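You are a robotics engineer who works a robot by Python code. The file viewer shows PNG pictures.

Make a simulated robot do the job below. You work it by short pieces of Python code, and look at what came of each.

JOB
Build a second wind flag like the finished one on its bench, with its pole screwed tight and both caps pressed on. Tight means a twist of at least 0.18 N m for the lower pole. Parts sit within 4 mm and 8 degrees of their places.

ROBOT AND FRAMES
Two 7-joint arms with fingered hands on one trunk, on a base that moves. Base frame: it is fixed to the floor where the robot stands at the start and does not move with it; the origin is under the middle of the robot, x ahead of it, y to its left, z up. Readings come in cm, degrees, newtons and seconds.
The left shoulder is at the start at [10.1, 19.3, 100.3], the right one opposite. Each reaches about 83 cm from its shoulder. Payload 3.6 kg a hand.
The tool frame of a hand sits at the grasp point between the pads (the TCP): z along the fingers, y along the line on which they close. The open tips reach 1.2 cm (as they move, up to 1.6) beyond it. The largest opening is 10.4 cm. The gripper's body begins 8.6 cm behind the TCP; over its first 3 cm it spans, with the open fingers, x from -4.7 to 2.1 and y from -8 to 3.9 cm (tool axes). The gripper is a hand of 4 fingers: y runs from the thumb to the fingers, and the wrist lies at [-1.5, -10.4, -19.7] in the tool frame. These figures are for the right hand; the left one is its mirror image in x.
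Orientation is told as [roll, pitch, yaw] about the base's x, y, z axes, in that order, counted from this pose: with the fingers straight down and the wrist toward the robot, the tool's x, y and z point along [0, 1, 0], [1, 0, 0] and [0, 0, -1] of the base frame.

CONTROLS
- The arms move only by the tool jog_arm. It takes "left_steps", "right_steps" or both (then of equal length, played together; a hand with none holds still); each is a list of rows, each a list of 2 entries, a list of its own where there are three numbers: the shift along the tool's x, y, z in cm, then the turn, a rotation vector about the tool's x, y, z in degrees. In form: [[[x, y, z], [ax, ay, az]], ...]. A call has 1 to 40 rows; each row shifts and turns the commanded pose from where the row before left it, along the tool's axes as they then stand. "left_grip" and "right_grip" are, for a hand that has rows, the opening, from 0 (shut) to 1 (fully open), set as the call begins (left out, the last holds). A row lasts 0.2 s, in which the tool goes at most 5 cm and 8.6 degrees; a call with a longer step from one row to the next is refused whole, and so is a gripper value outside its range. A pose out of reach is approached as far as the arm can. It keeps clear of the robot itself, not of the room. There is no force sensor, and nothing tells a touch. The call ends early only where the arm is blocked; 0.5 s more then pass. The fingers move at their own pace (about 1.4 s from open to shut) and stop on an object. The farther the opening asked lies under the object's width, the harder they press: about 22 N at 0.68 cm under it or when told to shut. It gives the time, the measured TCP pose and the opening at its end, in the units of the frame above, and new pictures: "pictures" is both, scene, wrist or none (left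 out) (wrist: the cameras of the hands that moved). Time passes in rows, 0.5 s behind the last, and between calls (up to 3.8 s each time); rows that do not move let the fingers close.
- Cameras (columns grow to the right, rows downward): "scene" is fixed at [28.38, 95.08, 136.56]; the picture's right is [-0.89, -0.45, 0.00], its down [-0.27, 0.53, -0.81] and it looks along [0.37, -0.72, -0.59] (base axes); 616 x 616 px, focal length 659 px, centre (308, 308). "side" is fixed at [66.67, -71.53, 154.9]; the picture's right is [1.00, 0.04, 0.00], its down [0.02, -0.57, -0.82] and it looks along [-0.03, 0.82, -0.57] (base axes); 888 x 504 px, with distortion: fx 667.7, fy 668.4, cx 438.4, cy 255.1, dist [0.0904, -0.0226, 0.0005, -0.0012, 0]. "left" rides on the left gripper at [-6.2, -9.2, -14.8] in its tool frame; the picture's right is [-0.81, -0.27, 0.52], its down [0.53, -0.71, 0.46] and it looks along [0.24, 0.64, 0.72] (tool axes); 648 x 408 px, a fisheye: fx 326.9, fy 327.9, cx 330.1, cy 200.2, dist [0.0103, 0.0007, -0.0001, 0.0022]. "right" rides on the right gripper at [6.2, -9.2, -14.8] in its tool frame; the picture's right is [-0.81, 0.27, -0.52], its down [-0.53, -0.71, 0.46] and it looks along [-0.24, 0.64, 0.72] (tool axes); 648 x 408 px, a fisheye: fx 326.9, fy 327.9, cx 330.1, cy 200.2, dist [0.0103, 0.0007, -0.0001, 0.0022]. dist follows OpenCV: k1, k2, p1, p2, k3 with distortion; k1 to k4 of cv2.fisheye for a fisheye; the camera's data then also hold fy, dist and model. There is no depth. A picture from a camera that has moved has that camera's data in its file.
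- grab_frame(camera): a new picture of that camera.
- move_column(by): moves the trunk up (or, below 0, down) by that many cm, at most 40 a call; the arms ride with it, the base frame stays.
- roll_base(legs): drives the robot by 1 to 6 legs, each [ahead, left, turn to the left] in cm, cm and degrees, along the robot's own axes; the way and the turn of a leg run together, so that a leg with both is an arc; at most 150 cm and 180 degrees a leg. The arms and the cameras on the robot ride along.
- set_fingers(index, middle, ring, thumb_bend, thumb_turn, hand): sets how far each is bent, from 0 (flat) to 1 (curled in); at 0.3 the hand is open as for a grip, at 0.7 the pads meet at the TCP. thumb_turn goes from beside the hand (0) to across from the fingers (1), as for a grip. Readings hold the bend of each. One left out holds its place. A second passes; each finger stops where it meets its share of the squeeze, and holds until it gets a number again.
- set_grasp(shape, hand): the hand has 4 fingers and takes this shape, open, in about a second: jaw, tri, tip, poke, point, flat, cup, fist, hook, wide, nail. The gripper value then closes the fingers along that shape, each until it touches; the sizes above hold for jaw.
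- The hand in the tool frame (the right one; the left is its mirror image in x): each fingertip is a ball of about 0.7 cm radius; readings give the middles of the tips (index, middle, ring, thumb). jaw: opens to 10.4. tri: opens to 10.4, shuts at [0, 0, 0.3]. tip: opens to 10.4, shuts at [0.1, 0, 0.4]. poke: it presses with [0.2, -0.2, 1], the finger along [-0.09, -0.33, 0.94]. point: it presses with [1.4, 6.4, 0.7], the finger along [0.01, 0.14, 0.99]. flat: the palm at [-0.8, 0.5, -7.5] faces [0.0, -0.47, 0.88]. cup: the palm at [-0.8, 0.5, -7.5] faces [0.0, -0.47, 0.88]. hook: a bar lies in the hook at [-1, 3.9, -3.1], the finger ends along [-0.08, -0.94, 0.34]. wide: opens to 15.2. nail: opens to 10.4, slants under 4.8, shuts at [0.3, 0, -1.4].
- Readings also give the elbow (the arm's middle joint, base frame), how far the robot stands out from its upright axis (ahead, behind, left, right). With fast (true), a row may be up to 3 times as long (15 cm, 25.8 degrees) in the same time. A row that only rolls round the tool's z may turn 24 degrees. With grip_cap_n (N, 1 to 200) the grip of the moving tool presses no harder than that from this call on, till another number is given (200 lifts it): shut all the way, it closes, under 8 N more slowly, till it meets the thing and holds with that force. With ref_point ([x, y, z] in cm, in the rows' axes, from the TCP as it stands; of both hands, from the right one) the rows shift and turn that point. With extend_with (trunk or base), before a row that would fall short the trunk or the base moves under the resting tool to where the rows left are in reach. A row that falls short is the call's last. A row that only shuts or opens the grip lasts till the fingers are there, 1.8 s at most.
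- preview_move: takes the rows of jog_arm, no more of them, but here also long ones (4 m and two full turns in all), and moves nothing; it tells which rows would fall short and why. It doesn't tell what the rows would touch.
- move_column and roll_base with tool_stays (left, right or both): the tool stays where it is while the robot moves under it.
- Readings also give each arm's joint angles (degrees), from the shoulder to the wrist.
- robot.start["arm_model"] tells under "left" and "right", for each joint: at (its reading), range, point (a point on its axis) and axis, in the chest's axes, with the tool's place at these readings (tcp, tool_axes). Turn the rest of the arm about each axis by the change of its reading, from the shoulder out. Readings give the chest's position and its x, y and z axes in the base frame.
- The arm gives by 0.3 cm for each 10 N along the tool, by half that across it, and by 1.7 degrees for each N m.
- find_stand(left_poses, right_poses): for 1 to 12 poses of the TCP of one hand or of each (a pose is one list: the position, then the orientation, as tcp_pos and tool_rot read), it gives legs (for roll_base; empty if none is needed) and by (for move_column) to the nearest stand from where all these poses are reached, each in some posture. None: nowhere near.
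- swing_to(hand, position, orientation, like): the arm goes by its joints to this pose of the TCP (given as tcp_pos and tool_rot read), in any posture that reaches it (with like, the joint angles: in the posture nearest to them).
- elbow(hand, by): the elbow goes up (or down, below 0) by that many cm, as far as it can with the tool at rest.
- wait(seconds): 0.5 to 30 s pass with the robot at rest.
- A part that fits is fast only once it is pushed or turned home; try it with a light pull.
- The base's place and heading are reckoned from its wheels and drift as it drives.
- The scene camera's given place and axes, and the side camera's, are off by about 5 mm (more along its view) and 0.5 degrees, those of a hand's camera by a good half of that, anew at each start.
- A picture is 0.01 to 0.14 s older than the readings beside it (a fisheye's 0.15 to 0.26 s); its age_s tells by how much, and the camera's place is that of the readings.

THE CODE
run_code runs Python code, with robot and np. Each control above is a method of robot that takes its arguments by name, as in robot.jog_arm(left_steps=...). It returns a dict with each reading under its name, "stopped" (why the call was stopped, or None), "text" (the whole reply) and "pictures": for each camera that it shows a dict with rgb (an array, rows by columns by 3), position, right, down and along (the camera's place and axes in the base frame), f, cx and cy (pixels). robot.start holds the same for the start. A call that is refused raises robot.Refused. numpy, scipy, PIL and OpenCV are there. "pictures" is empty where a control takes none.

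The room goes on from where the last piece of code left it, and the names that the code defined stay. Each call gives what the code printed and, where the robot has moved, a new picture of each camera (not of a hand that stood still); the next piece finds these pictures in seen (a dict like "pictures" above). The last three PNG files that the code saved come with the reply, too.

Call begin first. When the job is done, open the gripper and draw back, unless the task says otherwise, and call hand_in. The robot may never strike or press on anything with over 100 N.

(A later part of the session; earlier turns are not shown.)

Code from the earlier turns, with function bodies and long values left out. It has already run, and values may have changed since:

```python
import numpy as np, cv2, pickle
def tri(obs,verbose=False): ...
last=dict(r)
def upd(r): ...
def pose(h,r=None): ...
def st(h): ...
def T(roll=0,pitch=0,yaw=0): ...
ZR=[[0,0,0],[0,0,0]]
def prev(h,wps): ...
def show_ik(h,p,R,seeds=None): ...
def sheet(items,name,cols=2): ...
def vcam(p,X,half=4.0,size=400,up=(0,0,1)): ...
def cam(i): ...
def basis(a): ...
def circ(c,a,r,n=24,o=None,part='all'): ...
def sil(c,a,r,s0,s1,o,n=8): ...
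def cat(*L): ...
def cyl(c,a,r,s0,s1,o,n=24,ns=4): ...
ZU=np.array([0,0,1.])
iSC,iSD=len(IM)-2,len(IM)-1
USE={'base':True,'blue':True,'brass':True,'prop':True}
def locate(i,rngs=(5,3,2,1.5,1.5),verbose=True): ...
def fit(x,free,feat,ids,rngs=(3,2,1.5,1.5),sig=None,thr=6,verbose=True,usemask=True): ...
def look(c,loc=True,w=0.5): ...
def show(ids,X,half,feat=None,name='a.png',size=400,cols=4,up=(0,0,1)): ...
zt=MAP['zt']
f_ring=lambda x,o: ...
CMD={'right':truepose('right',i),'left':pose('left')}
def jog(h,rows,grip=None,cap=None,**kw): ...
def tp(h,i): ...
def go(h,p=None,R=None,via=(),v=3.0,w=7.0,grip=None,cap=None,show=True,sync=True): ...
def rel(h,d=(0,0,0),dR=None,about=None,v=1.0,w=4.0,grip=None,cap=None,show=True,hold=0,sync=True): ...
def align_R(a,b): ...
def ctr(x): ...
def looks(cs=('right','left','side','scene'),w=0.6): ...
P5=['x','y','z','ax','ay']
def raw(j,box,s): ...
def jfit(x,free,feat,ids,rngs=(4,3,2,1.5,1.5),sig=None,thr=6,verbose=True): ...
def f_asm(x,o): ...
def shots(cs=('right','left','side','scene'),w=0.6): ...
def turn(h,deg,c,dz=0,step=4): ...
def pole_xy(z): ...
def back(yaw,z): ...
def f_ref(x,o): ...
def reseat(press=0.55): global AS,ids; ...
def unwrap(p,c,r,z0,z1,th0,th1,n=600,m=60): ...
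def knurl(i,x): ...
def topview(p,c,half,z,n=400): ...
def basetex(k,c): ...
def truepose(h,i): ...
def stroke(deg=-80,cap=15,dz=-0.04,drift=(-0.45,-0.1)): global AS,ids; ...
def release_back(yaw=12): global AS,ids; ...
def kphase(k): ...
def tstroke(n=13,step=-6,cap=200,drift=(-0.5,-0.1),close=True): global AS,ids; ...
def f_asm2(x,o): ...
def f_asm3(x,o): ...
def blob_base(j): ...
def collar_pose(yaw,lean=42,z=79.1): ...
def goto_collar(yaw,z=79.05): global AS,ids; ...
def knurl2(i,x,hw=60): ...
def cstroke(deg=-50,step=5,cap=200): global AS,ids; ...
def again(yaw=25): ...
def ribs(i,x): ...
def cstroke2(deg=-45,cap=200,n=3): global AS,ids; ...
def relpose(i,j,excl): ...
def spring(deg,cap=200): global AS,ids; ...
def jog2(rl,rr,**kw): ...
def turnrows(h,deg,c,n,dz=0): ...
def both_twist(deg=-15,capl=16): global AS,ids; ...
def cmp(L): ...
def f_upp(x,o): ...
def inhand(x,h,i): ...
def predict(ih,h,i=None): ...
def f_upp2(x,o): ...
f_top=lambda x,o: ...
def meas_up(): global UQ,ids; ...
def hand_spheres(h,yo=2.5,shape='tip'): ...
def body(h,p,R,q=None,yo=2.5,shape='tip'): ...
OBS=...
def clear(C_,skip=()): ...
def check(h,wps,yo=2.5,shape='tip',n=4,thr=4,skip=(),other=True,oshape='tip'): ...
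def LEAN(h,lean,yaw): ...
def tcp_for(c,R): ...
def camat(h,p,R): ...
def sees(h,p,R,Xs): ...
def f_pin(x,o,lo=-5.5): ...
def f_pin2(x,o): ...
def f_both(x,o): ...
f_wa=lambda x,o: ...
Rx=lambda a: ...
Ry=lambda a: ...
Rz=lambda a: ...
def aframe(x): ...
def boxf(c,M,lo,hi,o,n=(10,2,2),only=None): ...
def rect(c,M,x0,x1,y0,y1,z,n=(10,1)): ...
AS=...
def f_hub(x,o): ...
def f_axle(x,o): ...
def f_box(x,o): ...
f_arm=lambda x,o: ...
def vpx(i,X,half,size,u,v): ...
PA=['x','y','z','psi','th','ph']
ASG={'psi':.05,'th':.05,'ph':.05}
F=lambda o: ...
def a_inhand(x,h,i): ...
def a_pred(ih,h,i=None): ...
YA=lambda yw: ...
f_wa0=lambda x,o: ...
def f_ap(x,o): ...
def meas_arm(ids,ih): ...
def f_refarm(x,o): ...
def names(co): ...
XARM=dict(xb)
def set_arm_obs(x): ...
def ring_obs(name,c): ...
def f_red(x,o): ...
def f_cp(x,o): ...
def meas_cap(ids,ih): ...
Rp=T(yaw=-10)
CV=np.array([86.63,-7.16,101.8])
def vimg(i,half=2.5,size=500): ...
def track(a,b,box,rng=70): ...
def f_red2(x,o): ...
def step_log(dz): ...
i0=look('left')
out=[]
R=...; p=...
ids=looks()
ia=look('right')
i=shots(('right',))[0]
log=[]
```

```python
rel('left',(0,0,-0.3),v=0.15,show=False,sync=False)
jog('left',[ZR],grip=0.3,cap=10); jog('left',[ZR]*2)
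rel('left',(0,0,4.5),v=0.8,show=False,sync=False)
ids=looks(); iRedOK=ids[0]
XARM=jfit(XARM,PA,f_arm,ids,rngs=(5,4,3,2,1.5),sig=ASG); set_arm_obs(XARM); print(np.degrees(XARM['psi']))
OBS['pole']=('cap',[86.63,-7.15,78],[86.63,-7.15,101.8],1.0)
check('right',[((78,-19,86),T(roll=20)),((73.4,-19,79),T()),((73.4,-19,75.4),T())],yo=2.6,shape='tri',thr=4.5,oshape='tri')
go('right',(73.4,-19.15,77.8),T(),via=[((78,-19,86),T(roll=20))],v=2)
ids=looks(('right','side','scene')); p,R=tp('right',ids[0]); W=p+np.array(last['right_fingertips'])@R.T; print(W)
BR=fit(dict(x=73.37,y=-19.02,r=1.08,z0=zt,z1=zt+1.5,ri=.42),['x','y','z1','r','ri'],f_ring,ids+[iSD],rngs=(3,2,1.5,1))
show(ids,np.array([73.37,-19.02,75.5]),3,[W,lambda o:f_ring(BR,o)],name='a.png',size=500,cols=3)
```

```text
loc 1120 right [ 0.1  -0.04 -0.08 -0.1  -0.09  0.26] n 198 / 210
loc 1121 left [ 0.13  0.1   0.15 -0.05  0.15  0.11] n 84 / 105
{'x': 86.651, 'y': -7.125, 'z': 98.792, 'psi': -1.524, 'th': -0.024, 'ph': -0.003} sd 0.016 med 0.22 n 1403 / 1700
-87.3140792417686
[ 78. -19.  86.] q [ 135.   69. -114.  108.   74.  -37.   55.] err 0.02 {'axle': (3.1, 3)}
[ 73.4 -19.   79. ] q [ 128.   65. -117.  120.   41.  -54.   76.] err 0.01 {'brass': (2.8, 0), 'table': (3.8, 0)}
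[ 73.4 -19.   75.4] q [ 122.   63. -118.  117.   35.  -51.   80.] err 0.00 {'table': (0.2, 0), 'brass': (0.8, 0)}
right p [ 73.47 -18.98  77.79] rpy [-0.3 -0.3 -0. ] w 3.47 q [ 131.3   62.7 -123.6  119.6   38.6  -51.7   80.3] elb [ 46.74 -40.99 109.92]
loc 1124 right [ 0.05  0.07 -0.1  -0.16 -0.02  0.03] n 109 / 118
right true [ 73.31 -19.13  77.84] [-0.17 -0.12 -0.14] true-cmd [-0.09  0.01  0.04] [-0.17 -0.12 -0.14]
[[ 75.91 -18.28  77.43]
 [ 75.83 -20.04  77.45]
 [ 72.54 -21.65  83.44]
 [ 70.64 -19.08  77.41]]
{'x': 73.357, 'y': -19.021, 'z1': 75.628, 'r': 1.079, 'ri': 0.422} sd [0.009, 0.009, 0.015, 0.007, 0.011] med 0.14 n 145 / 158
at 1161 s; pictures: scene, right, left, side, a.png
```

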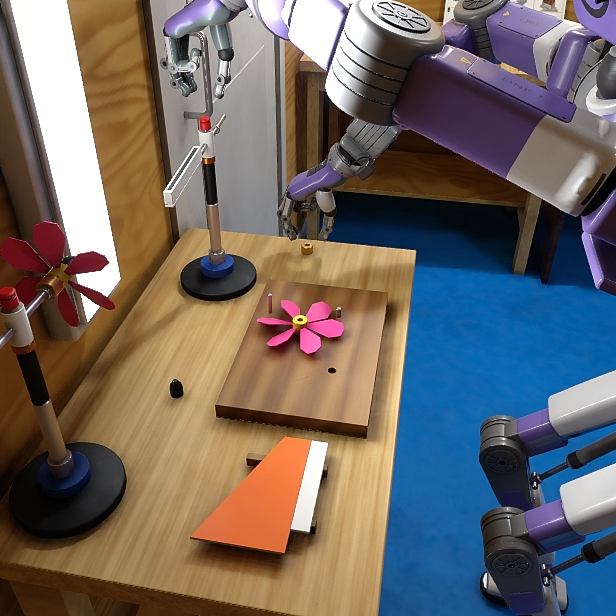

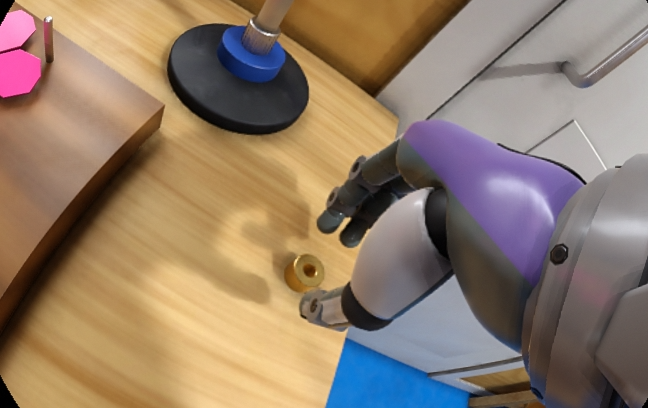

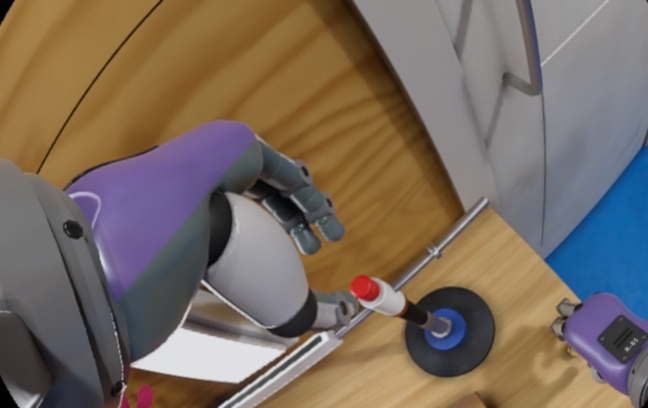

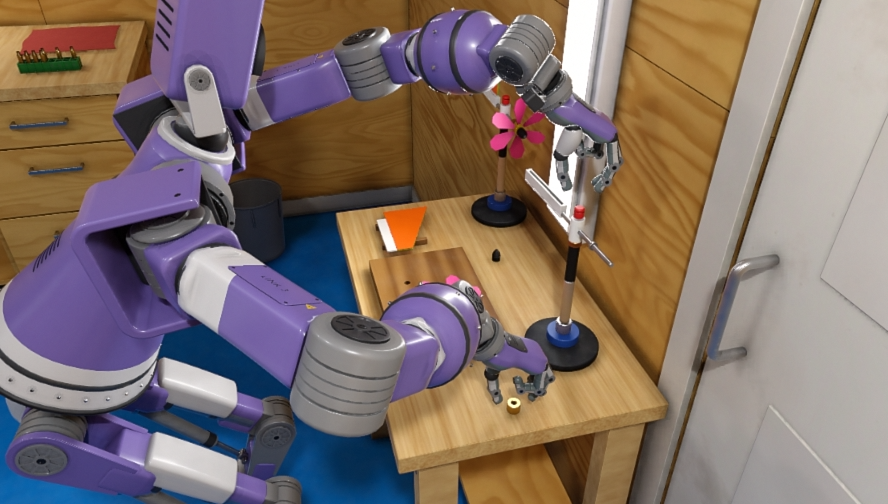

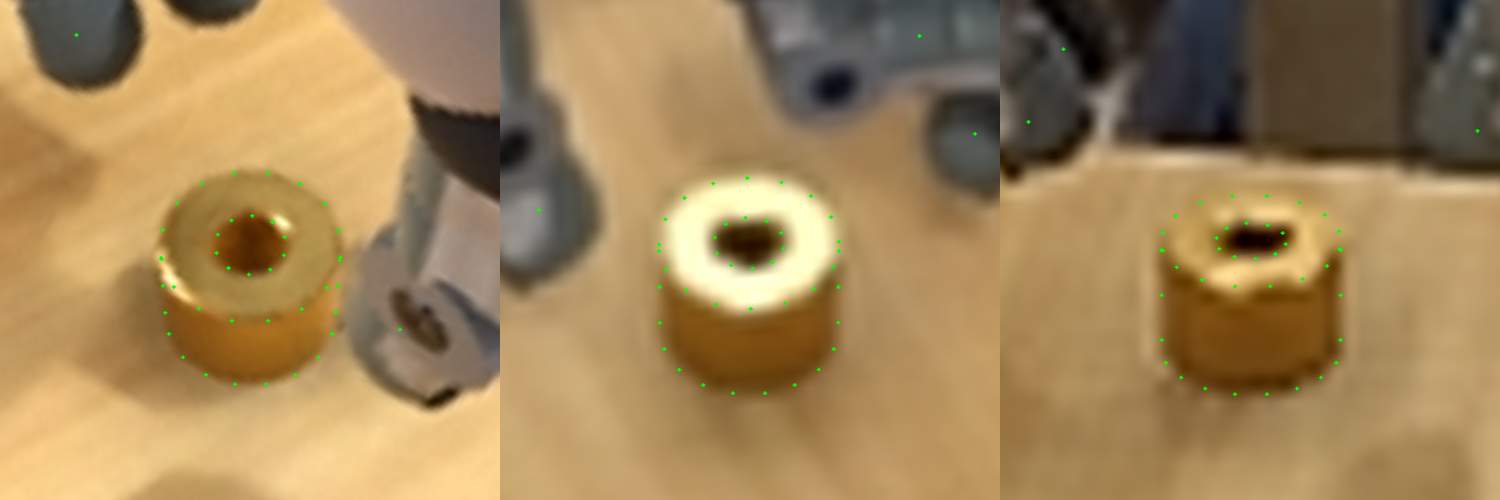

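```python
def gaxis(x):
    e1,e2,N=basis(x['N']); a=N+x['p1']*e1+x['p2']*e2; return a/np.linalg.norm(a)
def gpose(c,a,**kw): return dict(x=c[0],y=c[1],z=c[2],N=np.array(a,float)/np.linalg.norm(a),p1=0.,p2=0.,**kw)
PG5=['x','y','z','p1','p2']; GS={'p1':.05,'p2':.05}
def g_inhand(x,h,i):
    p,R=truepose(h,i); return R.T@(ctr(x)-p),R.T@gaxis(x)
def g_pred(ih,h,i=None):
    p,R=truepose(h,i) if i is not None else CMD[h]; return gpose(p+R@ih[0],R@ih[1])
def f_tube(c,a,r,L,ri,o,n=24,ns=4):
    "c = centre of leading face, a points from the leading face to the back"
    Ls=[cyl(c,a,r,0,L,o,n,ns)]; h=(o-c)@a
    if h>L+2: Ls.append(circ(c+a*L,a,ri,10))
    if h<-2: Ls.append(circ(c,a,ri,10))
    return cat(*Ls)
f_br=lambda x,o:f_tube(ctr(x),gaxis(x),1.08,1.5,.43,o)
m=(W[0]+W[1])/4+W[3]/2
d=np.array([BR['x'],BR['y'],zt+0.95])-m-R[:,1]*0.05; print(d)
rel('right',[d[0],d[1],-0.6],v=0.5,show=False); rel('right',[0,0,d[2]+0.6],v=0.4,show=False)
i0=look('right'); p,R=tp('right',i0); print(p+np.array(last['right_fingertips'])@R.T)
jog('right',[ZR],grip=0.0,cap=10); jog('right',[ZR]*5); print(last['right_gripper_width'],last['right_fingertips'])
rel('right',(0,0,1.5),v=0.4,show=False)
USE['brass']=False; OBS.pop('brass')
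ids=looks(('right','side','scene')); tp('right',ids[0])
xs=fit(gpose((BR['x'],BR['y'],zt+1.5),ZU),PG5,f_br,ids,rngs=(4,3,2,1.5,1),sig=GS)
IHS=g_inhand(xs,'right',ids[0]); print(IHS,last['right_gripper_width'])
show(ids,ctr(xs)+[0,0,1],2.5,lambda o:f_br(xs,o),name='a.png',size=450,cols=3)
cB,MB=aframe(XARM); AXD=MB[:,0]; TIP=cB+AXD*AS['end']; print(AXD,TIP)
for pit in (0,-20,20,40):
    RH_=align_R([0,-1,0],AXD)@Ry(pit)@T(roll=90); print(pit,end=' ');show_ik('right',TIP+AXD*3,RH_,[last['right_joint angles'],[85,50,-52,77,107,-40,19]]); sees('right',TIP+AXD*2,RH_,[TIP,cB,(86.6,-7.1,78)])
```

```text
[ 0.05  0.1  -2.35]
loc 1127 right [-0.01  0.1  -0.01 -0.23 -0.11  0.09] n 94 / 102
right true [ 73.34 -19.15  75.54] [-0.14 -0.09 -0.13] true-cmd [-0.12 -0.1   0.09] [-0.14 -0.09 -0.13]
[[ 75.94 -18.3   75.13]
 [ 75.86 -20.06  75.15]
 [ 72.57 -21.67  81.13]
 [ 70.67 -19.1   75.11]]
1.31 [[0.89, 1.35, 0.4], [-0.88, 1.21, 0.24], [-2.55, -0.34, -6.66], [-0.05, -1.64, 0.35]]
loc 1128 right [ 0.01  0.16  0.03 -0.27  0.    0.09] n 84 / 85
right true [ 73.37 -19.21  76.97] [-0.18 -0.06 -0.11] true-cmd [-0.08 -0.16  0.03] [-0.18 -0.06 -0.11]
{'x': 73.313, 'y': -19.191, 'z': 75.572, 'p1': 0.01, 'p2': 0.033} sd [0.019, 0.017, 0.014, 0.013, 0.011] med 0.22 n 133 / 144
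(array([ 0.03, -0.06,  1.4 ]), array([ 0.03,  0.01, -1.  ])) 1.22
[ 0.05 -1.    0.02] [ 87.15 -17.85  99.05]
0 right [ 126.   52. -123.   56.   34.   60.  152.] err 0.00 elb [ 51.11 -37.62 108.78]
right [ 83.  45. -28.  56. 135. -63.   8.] err 0.00 elb [ 49.47 -35.32  96.24]
cam [ 78.5 -35.  105.8] [(312, 270, 'ok', 20.4), (254, 304, 'ok', 29.9), (414, 379, 'ok', 40.2)]
-20 right [ 116.   48. -113.   46.   39.   70.  133.] err 0.01 elb [ 52.49 -35.93 105.2 ]
right [ 83.  37. -18.  46. 138. -71. -16.] err 0.00 elb [ 51.31 -32.44  94.84]
cam [ 76.9 -35.2 102.2] [(312, 270, 'ok', 20.4), (254, 304, 'ok', 29.9), (394, 436, 'OUT', 38.3)]
20 right [ 92.  51. -44.  59. 135. -62.  30.] err 0.00 elb [ 49.23 -37.42  99.97]
right [ 90.  50. -39.  59. 130. -63.  32.] err 0.00 elb [ 49.34 -36.99  99.17]
cam [ 81.2 -34.8 108.6] [(312, 270, 'ok', 20.4), (254, 304, 'ok', 29.9), (417, 321, 'ok', 41.7)]
40 right [104.  52. -59.  55. 133. -68.  49.] err 0.00 elb [ 50.56 -37.41 103.49]
right [ 99.  50. -48.  55. 125. -72.  52.] err 0.00 elb [ 50.76 -36.81 102.01]
cam [ 84.8 -34.6 110.4] [(312, 270, 'ok', 20.4), (254, 304, 'ok', 29.9), (404, 267, 'masked', 42.5)]
at 1168 s; pictures: scene, right, side, a.png
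```

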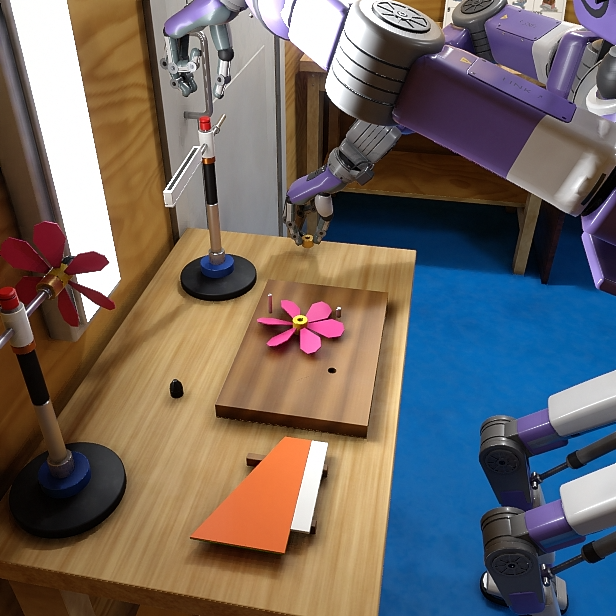

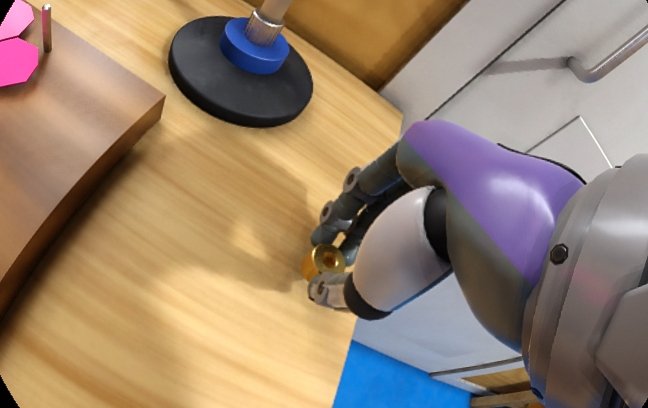

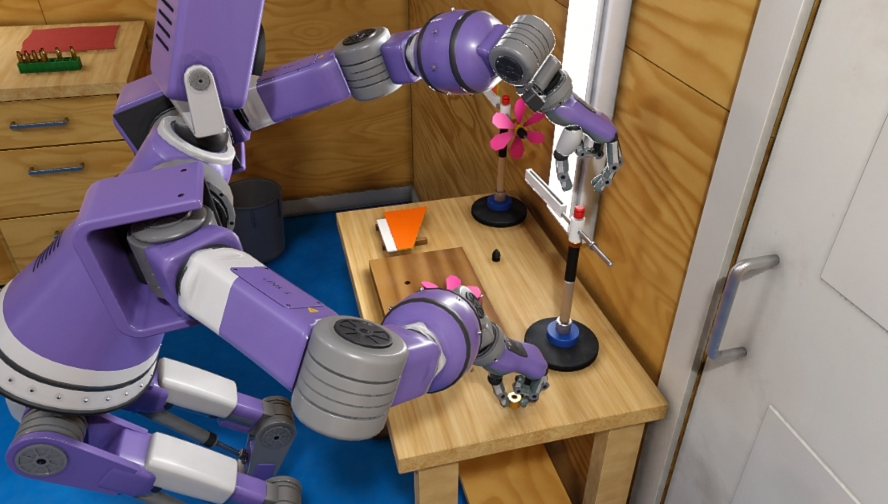

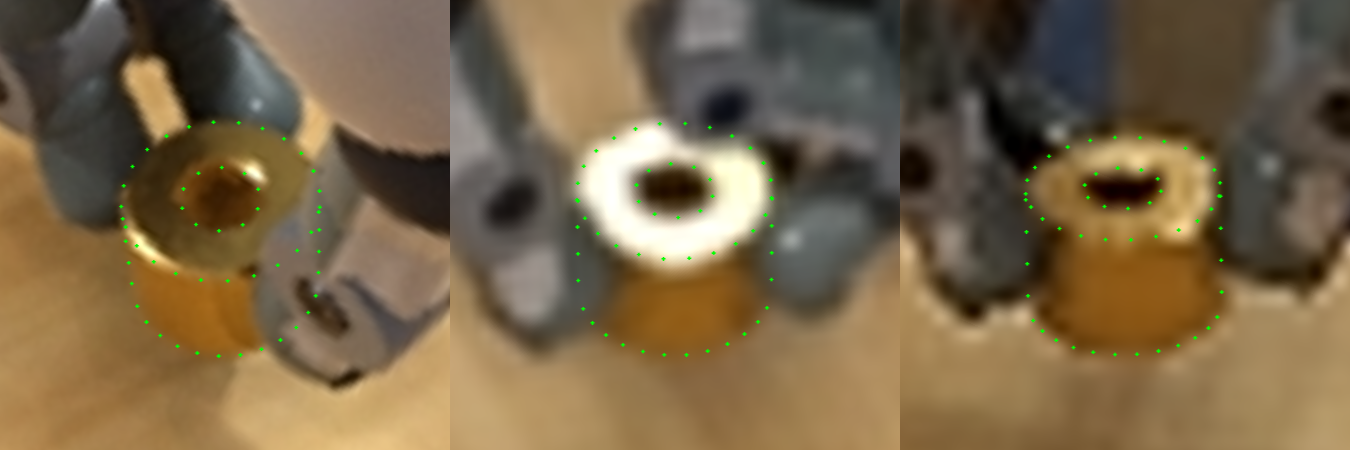

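```python
cs,cc=cam(ids[1]),cam(ids[2])
HP=[tri([(cs,738,267),(cc,205,33)],True),tri([(cs,713,353),(cc,209,114)],True),tri([(cs,776,260),(cc,177,31)],True),tri([(cs,745,352),(cc,186,115)],True)]
print(HP)
show([ids[0],ids[1],ids[2],1120],(HP[0]+HP[1])/2,14,[np.array(HP)],name='a.png',size=420,cols=4)
```

```text
[ 94.43 -33.19 107.97] [[-0.6, 0.5], [-0.4, -0.4]]
[ 94.89 -32.88  93.61] [[-1.2, 0.9], [-0.8, -0.6]]
[ 99.53 -33.13 108.05] [[-0.5, 0.5], [-0.3, -0.4]]
[ 99.58 -33.17  92.98] [[-1.2, 1.0], [-0.8, -0.7]]
[array([ 94.43, -33.19, 107.97]), array([ 94.89, -32.88,  93.61]), array([ 99.53, -33.13, 108.05]), array([ 99.58, -33.17,  92.98])]
at 1168 s; pictures: a.png
```

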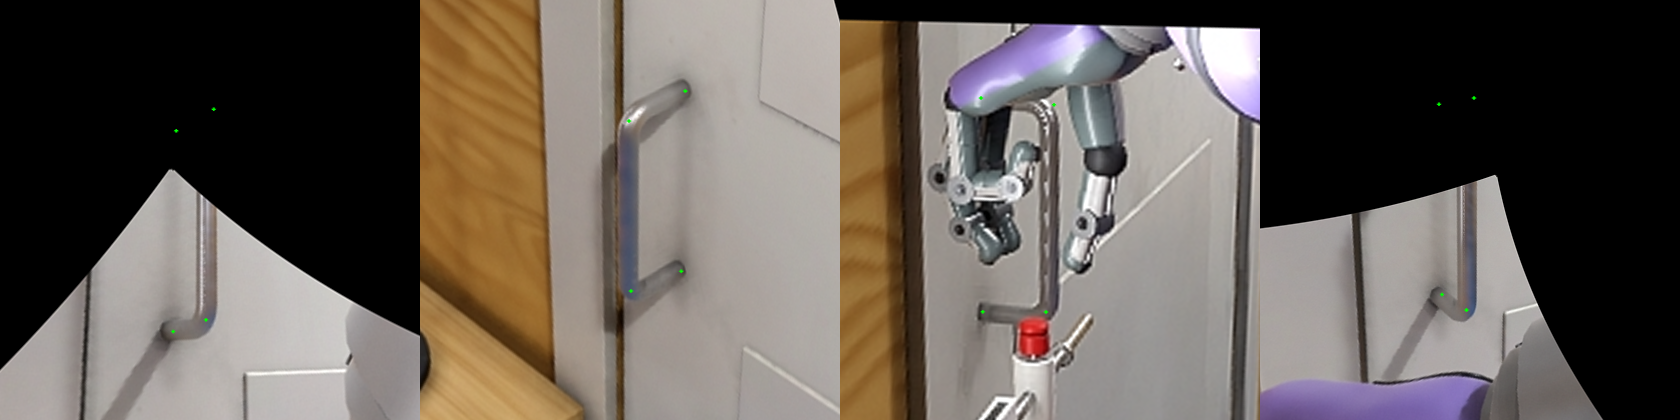

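```python
OBS['handle']=('cap',[94.6,-33.1,93],[94.6,-33.1,108.3],0.7); OBS['handle2']=('cap',[94.6,-33.1,93.2],[100,-33.1,93.2],0.7); OBS['handle3']=('cap',[94.6,-33.1,108.1],[100,-33.1,108.1],0.7)
go('right',(79,-23,88),T(roll=30),via=[((74,-20,82),T())],v=1.5,w=4)
upd(robot.elbow(hand='right',by=-9)); st('right')
RHZ=align_R([0,-1,0],AXD)@Ry(10)@T(roll=90)
wps=[((81,-24,94),Ry(10)@T(roll=60)),((84,-23,99),RHZ),(TIP+AXD*3.5,RHZ)]
check('right',wps,yo=2,shape='tri',thr=5,oshape='tri')
r=prev('right',wps); print({k:v for k,v in r.items() if k not in('text','pictures')})
```

```text
right p [ 78.96 -22.9   87.98] rpy [29.6 -0.1  0.1] w 1.21 q [ 132.8   72.3 -113.7   98.4  102.6  -30.7   27.8] elb [ 41.98 -43.31 111.2 ]
right p [ 78.98 -22.84  88.06] rpy [29.4  0.   0.1] w 1.23 q [ 78.7  68.8 -45.5  98.4  85.6 -49.5  29.9] elb [ 40.83 -42.49 102.43]
[ 81. -24.  94.] q [ 79.  62. -36.  76. 116. -61.  21.] err 0.01 {}
[ 84. -23.  99.] q [ 77.  52. -27.  64. 134. -63.  20.] err 0.00 {'axle': (3.5, 0)}
[ 87.32 -21.34  99.13] q [ 84.  46. -30.  55. 130. -65.  19.] err 0.00 {'handle': (2.1, 4), 'axle': (2.4, 0), 'handle2': (4.1, 16), 'doorframe': (4.6, 2)}
every row is in reach
right fingertips at the last pose, as now bent (base frame): [[90.9, 5.1, 99.8], [90.5, 4.9, 98.1], [91.1, -2.3, 96.9], [88.1, 4.0, 99.4]]
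{'stopped': None, 'every row is in reach': '', 'right fingertips at the last pose, as now bent (base frame)': [[90.9, 5.1, 99.8], [90.5, 4.9, 98.1], [91.1, -2.3, 96.9], [88.1, 4.0, 99.4]]}
at 1173 s; pictures: scene, right, side
```

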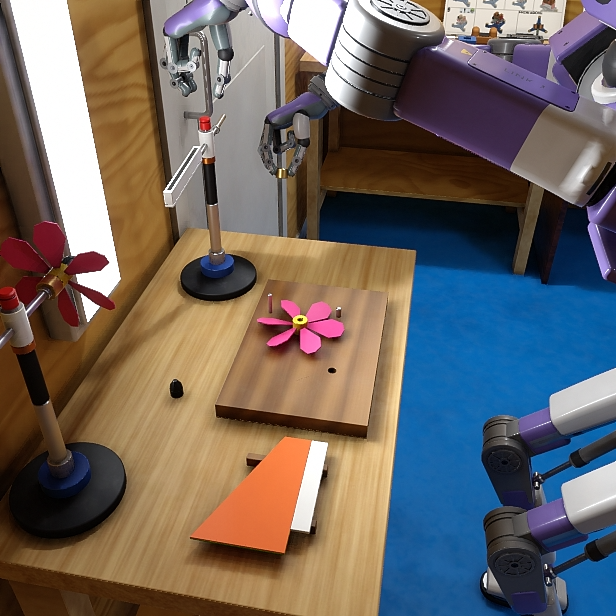

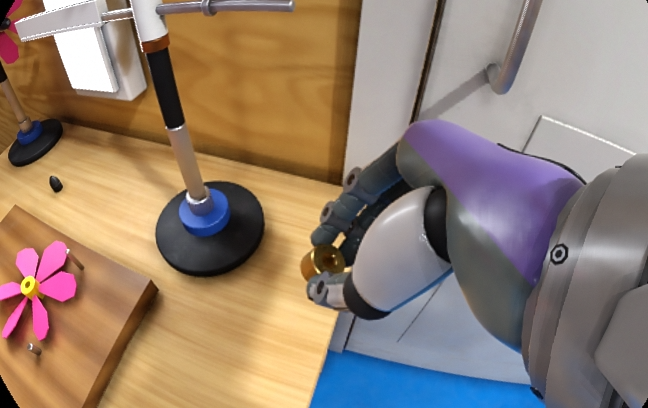

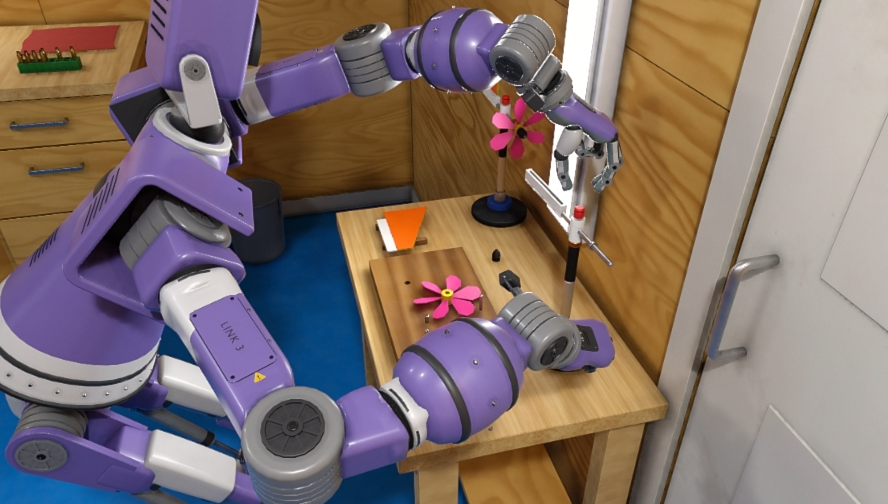

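```python
go('right',*wps[2],via=wps[:2],v=1.5,w=4)
def f_armpart(fp,vis):
    "arm (its own parameters with prefix a_) plus a held part"
    def f(x,o):
        xa_={k:x['a_'+k] for k in PA}; c,M=aframe(xa_); a=M[:,0]
        s1=min(AS['end']-.1,(ctr(x)-c)@a-.5); s0=vis
        L=[fp(x,o),f_box(xa_,o),sil(c,M[:,2],1.108,-1.9,1.9,o,6),sil(c,a,AS['rr'],1.8,AS['c0']-.4,o,6)]
        if s1>s0+.5: L.append(sil(c,a,AS['rr'],s0,s1,o,10))
        if vis<6.2: L.append(cyl(c,a,AS['cr'],AS['c0'],AS['c1'],o,10,1))
        return cat(*L)
    return f
def meas_part(ids,ih,fp,vis=5.9,rngs=(5,4,3,2,1.5,1.5),showit=True,half=2.5):
    global XARM
    x=g_pred(ih,'right',ids[0]); x.update({'a_'+k:XARM[k] for k in PA}); f=f_armpart(fp,vis)
    x=jfit(x,PG5+['a_'+k for k in PA],f,ids,rngs=rngs,sig={**GS,'x':.2,'y':.2,'z':.2,'a_x':.1,'a_y':.1,'a_z':.05,'a_psi':.03,'a_th':.01,'a_ph':.01},verbose=False)
    XARM={k:x['a_'+k] for k in PA}; c,M=aframe(XARM); q=M.T@(ctr(x)-c); a=M.T@gaxis(x)
    print('arm',c.round(2),'psi %.2f th %.2f'%(np.degrees(XARM['psi']),np.degrees(XARM['th'])),'| part s %.2f lat %.3f up %.3f | tilt lat %.1f up %.1f'%(q[0],q[1],q[2],np.degrees(a[1]),np.degrees(a[2])),'w',last['right_gripper_width']); tp('right',ids[0])
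    if showit:
        show(ids,ctr(x),half,lambda o:f(x,o),name='a.png',size=420,cols=4)
    return x
def to_axle(x,s,rot=1.0,v=0.3,**kw):
    c,M=aframe(XARM); a=gaxis(x); b=ctr(x)
    rel('right',c+M[:,0]*s-b,align_R(a,a*(1-rot)+M[:,0]*rot),about=b,v=v,w=1.5,show=False,sync=False,hold=1,**kw)
ids=looks(); xs=meas_part(ids,IHS,f_br,half=3.5); IHS=g_inhand(xs,'right',ids[0]); print(IHS)
```

```text
right p [ 87.1  -21.02  99.29] rpy [88.2  9.6  2.4] w 1.26 q [ 83.1  46.  -29.1  56.9 129.3 -63.9  19.3] elb [ 48.97 -35.53  97.99]
loc 1131 right [ 0.08 -0.02 -0.14  0.16  0.09  0.21] n 112 / 132
loc 1132 left [ 0.11  0.11  0.15 -0.08  0.16  0.09] n 81 / 85
arm [86.66 -7.11 98.78] psi -87.20 th -1.26 | part s 12.84 lat -0.428 up 0.450 | tilt lat 1.5 up 0.4 w 1.26
right true [ 87.09 -21.26  99.47] [88.26  9.67  1.96] true-cmd [-0.23  0.09  0.34] [-0.34 -0.37 -0.43]
(array([ 0.06, -0.18,  1.32]), array([ 0.01,  0.04, -1.  ]))
at 1179 s; pictures: scene, right, side, a.png
```

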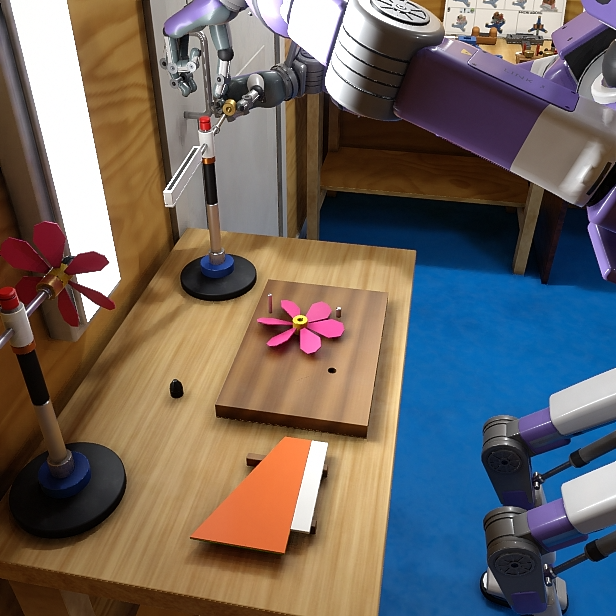

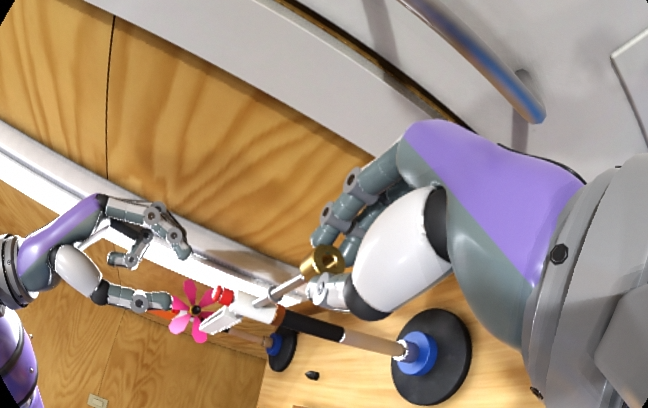

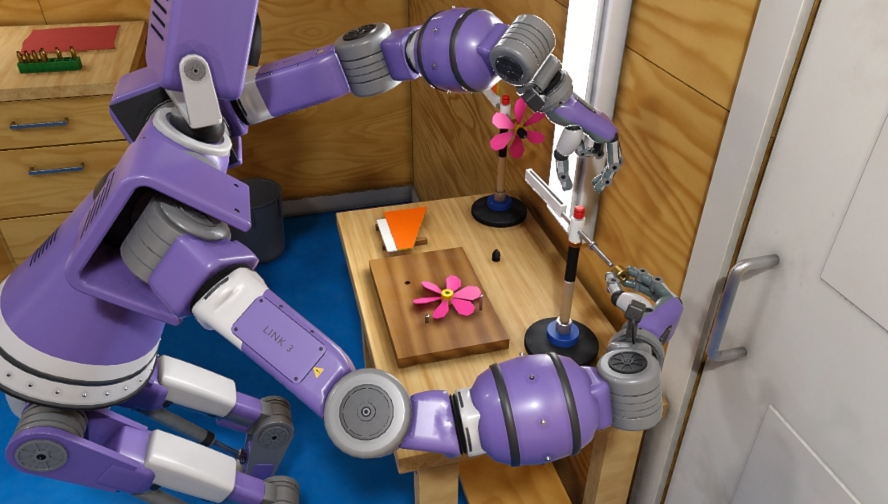

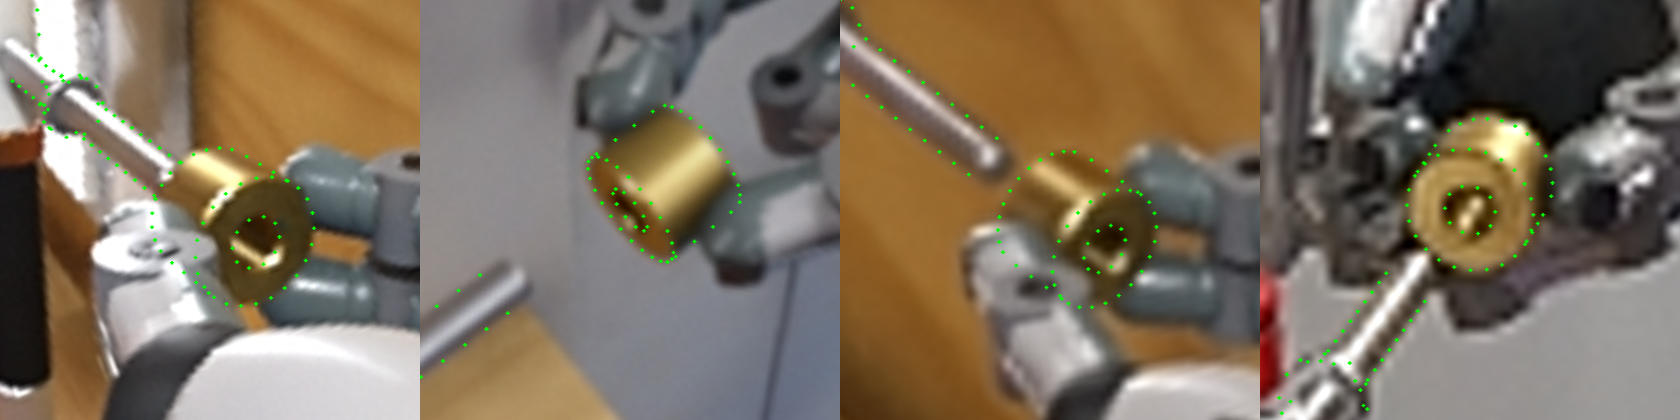

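```python
to_axle(xs,AS['end']+0.35)
ids=looks(); xs=meas_part(ids,IHS,f_br,rngs=(3,2,1.5,1.5),half=2.2); IHS=g_inhand(xs,'right',ids[0]); print(IHS)
```

```text
loc 1135 right [ 0.05 -0.01 -0.13  0.07  0.04  0.16] n 122 / 136
loc 1136 left [ 0.11  0.11  0.15 -0.1   0.14  0.06] n 79 / 85
arm [86.64 -7.1  98.8 ] psi -87.23 th -1.27 | part s 11.16 lat 0.085 up -0.136 | tilt lat 0.5 up -0.2 w 1.26
right true [ 87.49 -19.51  98.83] [88.77  9.84  0.56] true-cmd [-0.13  0.08  0.2 ] [-0.29 -0.17 -0.41]
(array([ 0.08, -0.22,  1.27]), array([ 0.01,  0.04, -1.  ]))
at 1181 s; pictures: scene, right, side, a.png
```

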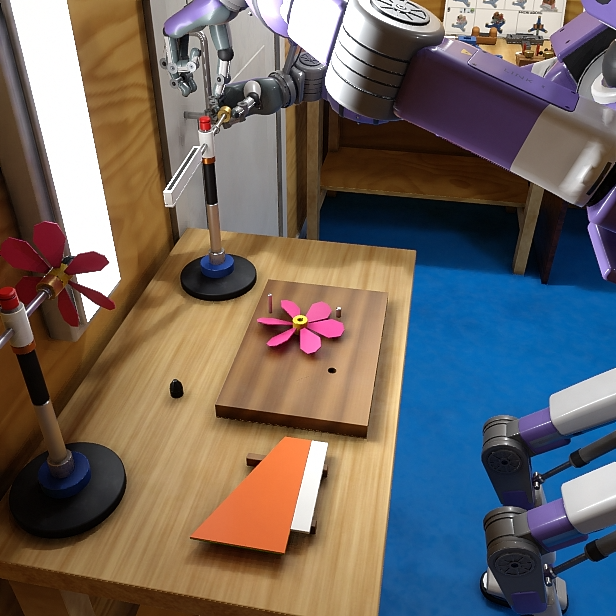

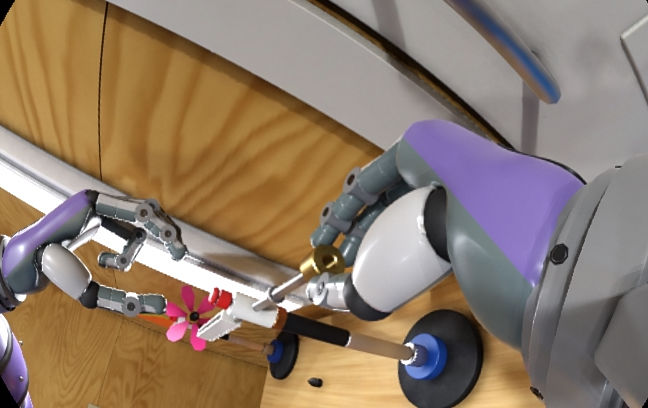

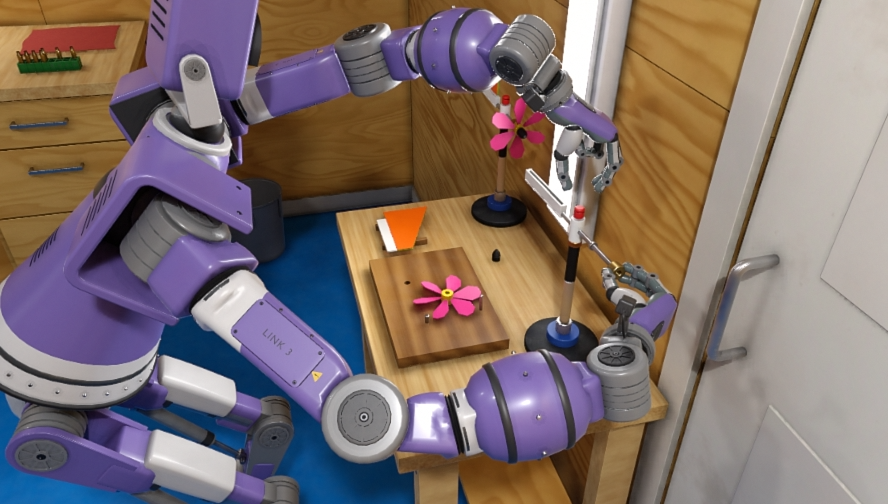

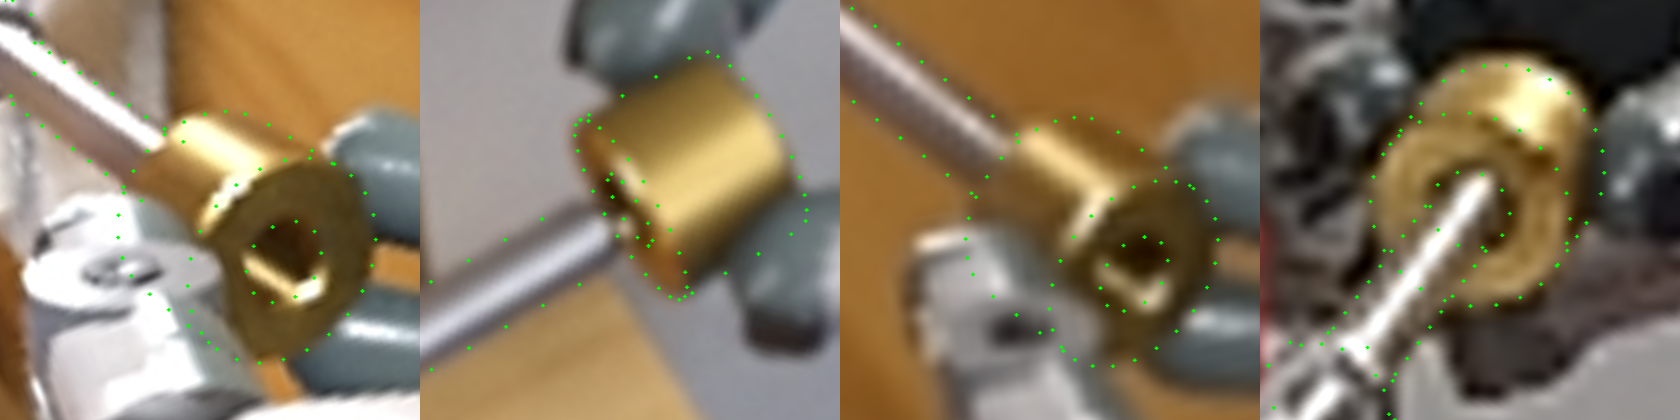

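```python
for k in range(2):
    xs=meas_part(ids,IHS,f_br,rngs=(6,5,4,3,2,1.5,1.5),half=2.2); IHS=g_inhand(xs,'right',ids[0]); print(IHS)
```

```text
arm [86.66 -7.1  98.78] psi -87.17 th -1.15 | part s 11.15 lat 0.053 up -0.076 | tilt lat 0.7 up -0.4 w 1.26
right true [ 87.46 -19.52  98.87] [88.73  9.79  0.55] true-cmd [-0.16  0.07  0.24] [-0.32 -0.22 -0.41]
(array([ 0.06, -0.2 ,  1.29]), array([-0.  ,  0.05, -1.  ]))
arm [86.66 -7.1  98.78] psi -87.17 th -1.14 | part s 11.15 lat 0.049 up -0.067 | tilt lat 0.5 up -0.4 w 1.26
right true [ 87.46 -19.52  98.87] [88.74  9.79  0.55] true-cmd [-0.16  0.07  0.24] [-0.32 -0.22 -0.41]
(array([ 0.06, -0.2 ,  1.29]), array([-0.  ,  0.05, -1.  ]))
at 1181 s; pictures: a.png
```

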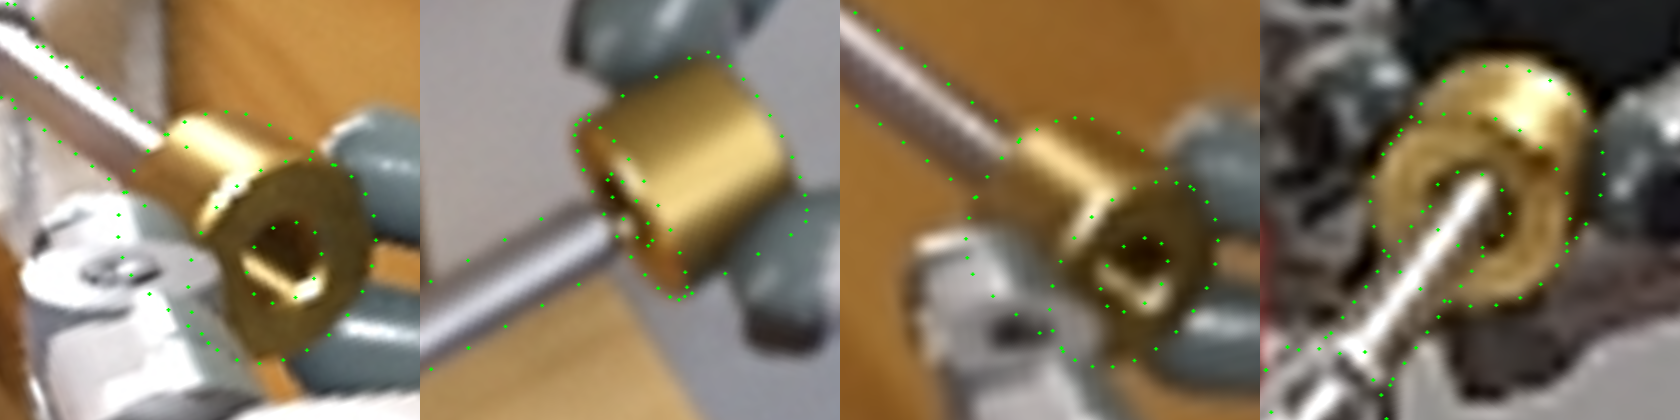

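```python
to_axle(xs,AS['end']+0.2,rot=0.5,v=0.15)
cB,MB=aframe(XARM)
rel('right',-MB[:,0]*0.6,v=0.1,show=False,sync=False)
ids=looks(); xs=meas_part(ids,IHS,f_br,rngs=(4,3,2,1.5,1.5),half=2.2); print(g_inhand(xs,'right',ids[0]))
```

```text
loc 1139 right [ 0.03 -0.09 -0.18  0.14 -0.06  0.15] n 109 / 131
loc 1140 left [ 0.11  0.11  0.15 -0.08  0.16  0.09] n 77 / 84
arm [86.69 -7.09 98.75] psi -86.78 th -0.95 | part s 10.39 lat -0.058 up 0.074 | tilt lat 1.2 up -1.5 w 1.38
right true [ 87.42 -18.79  98.92] [88.82  9.8   0.53] true-cmd [-0.11 -0.    0.23] [-0.01 -0.19 -0.19]
(array([ 0.07, -0.2 ,  1.33]), array([-0.02,  0.07, -1.  ]))
at 1185 s; pictures: scene, right, side, a.png
```

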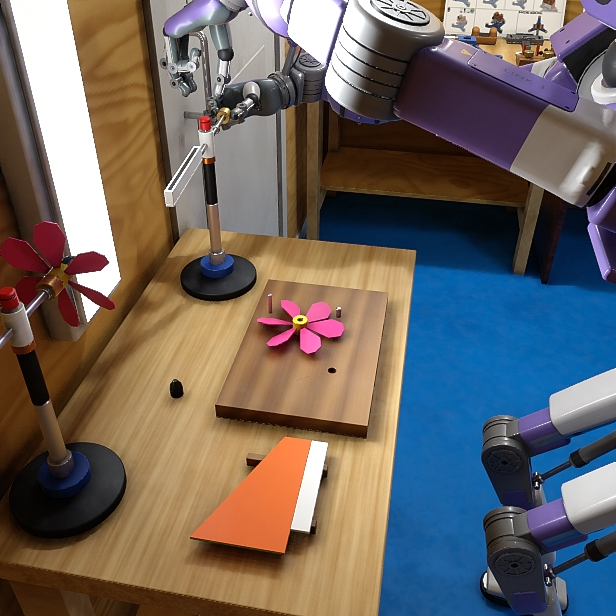

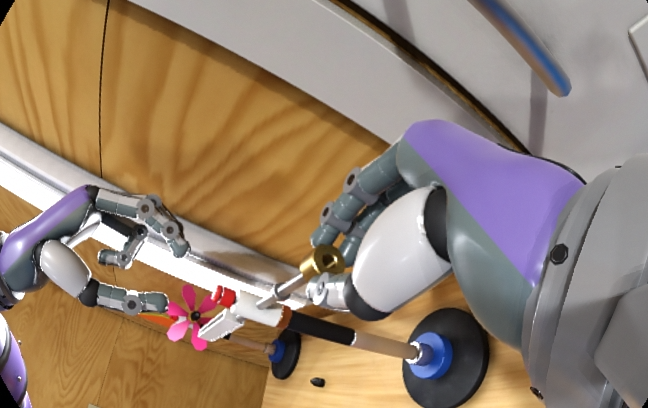

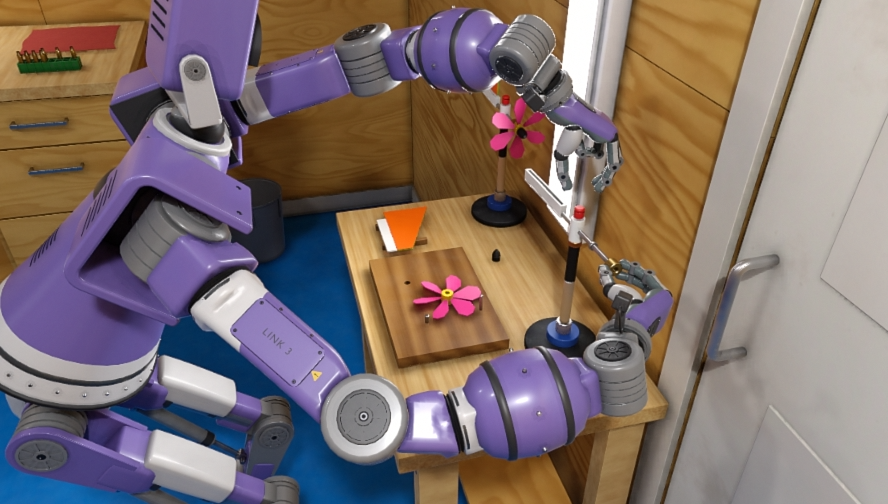

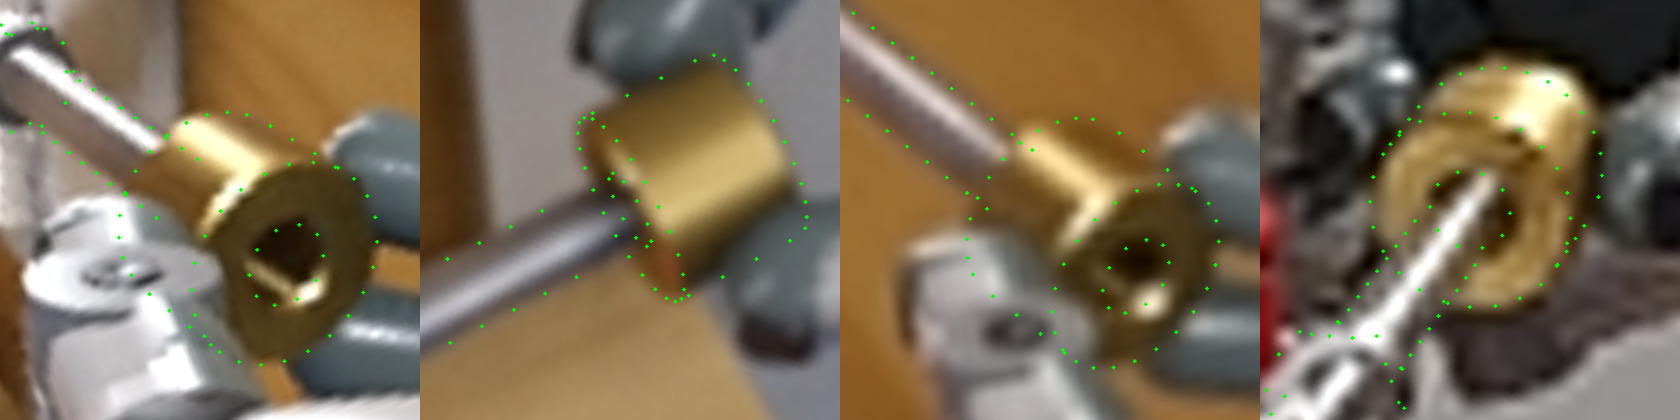

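```python
for s in (9.2,7.8,6.4,5.65):
    to_axle(xs,s,rot=0.3,v=0.2)
    ids=looks(); xs=meas_part(ids,IHS,f_br,rngs=(4,3,2,1.5,1.5),half=2.8); print(g_inhand(xs,'right',ids[0]))
    if XARM['y']>-6.95: print('flag pushed'); break
```

```text
loc 1143 right [ 0.06 -0.08 -0.2   0.11 -0.05  0.18] n 114 / 127
loc 1144 left [ 0.11  0.11  0.14 -0.07  0.17  0.1 ] n 81 / 84
arm [86.69 -7.09 98.71] psi -86.87 th -0.38 | part s 9.13 lat -0.039 up 0.067 | tilt lat 0.1 up -0.2 w 1.37
right true [ 87.39 -17.46  98.79] [88.28  9.72  0.02] true-cmd [-0.12  0.13  0.19] [-0.08 -0.24 -0.22]
(array([ 0.05, -0.24,  1.26]), array([-0.02,  0.06, -1.  ]))
loc 1147 right [ 0.08 -0.06 -0.15  0.17  0.05  0.17] n 109 / 119
loc 1148 left [ 0.12  0.11  0.15 -0.08  0.16  0.09] n 81 / 83
arm [86.71 -7.08 98.71] psi -86.48 th -0.16 | part s 7.93 lat -0.030 up 0.080 | tilt lat -3.4 up 3.5 w 1.38
right true [ 87.35 -16.26  98.75] [88.26  9.69  0.02] true-cmd [-0.13  0.01  0.22] [-0.03 -0.27 -0.18]
(array([ 0.07, -0.19,  1.26]), array([ 0.03, -0.01, -1.  ]))
loc 1151 right [ 0.1  -0.06 -0.2   0.15 -0.07  0.15] n 87 / 93
loc 1152 left [ 0.12  0.11  0.15 -0.07  0.16  0.11] n 81 / 84
arm [86.69 -7.07 98.73] psi -85.61 th -0.04 | part s 6.44 lat 0.021 up 0.049 | tilt lat -3.1 up -0.4 w 1.33
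right true [ 87.33 -14.74  98.63] [89.34  9.8   1.23] true-cmd [-0.1  -0.02  0.21] [-0.03 -0.21 -0.19]
(array([ 0.14, -0.12,  1.26]), array([-0.02,  0.  , -1.  ]))
loc 1155 right [ 0.02 -0.02 -0.11  0.13  0.    0.2 ] n 93 / 106
loc 1156 left [ 0.12  0.11  0.16 -0.07  0.16  0.1 ] n 82 / 83
arm [86.66 -7.1  98.77] psi -85.77 th 0.15 | part s 5.58 lat -0.007 up -0.000 | tilt lat -1.4 up -0.1 w 1.11
right true [ 87.3  -13.95  98.59] [88.89  9.66  2.19] true-cmd [-0.07 -0.01  0.21] [-0.34 -0.36 -0.1 ]
(array([ 0.15, -0.21,  1.29]), array([-0.02,  0.01, -1.  ]))
at 1194 s; pictures: scene, right, side, a.png
```

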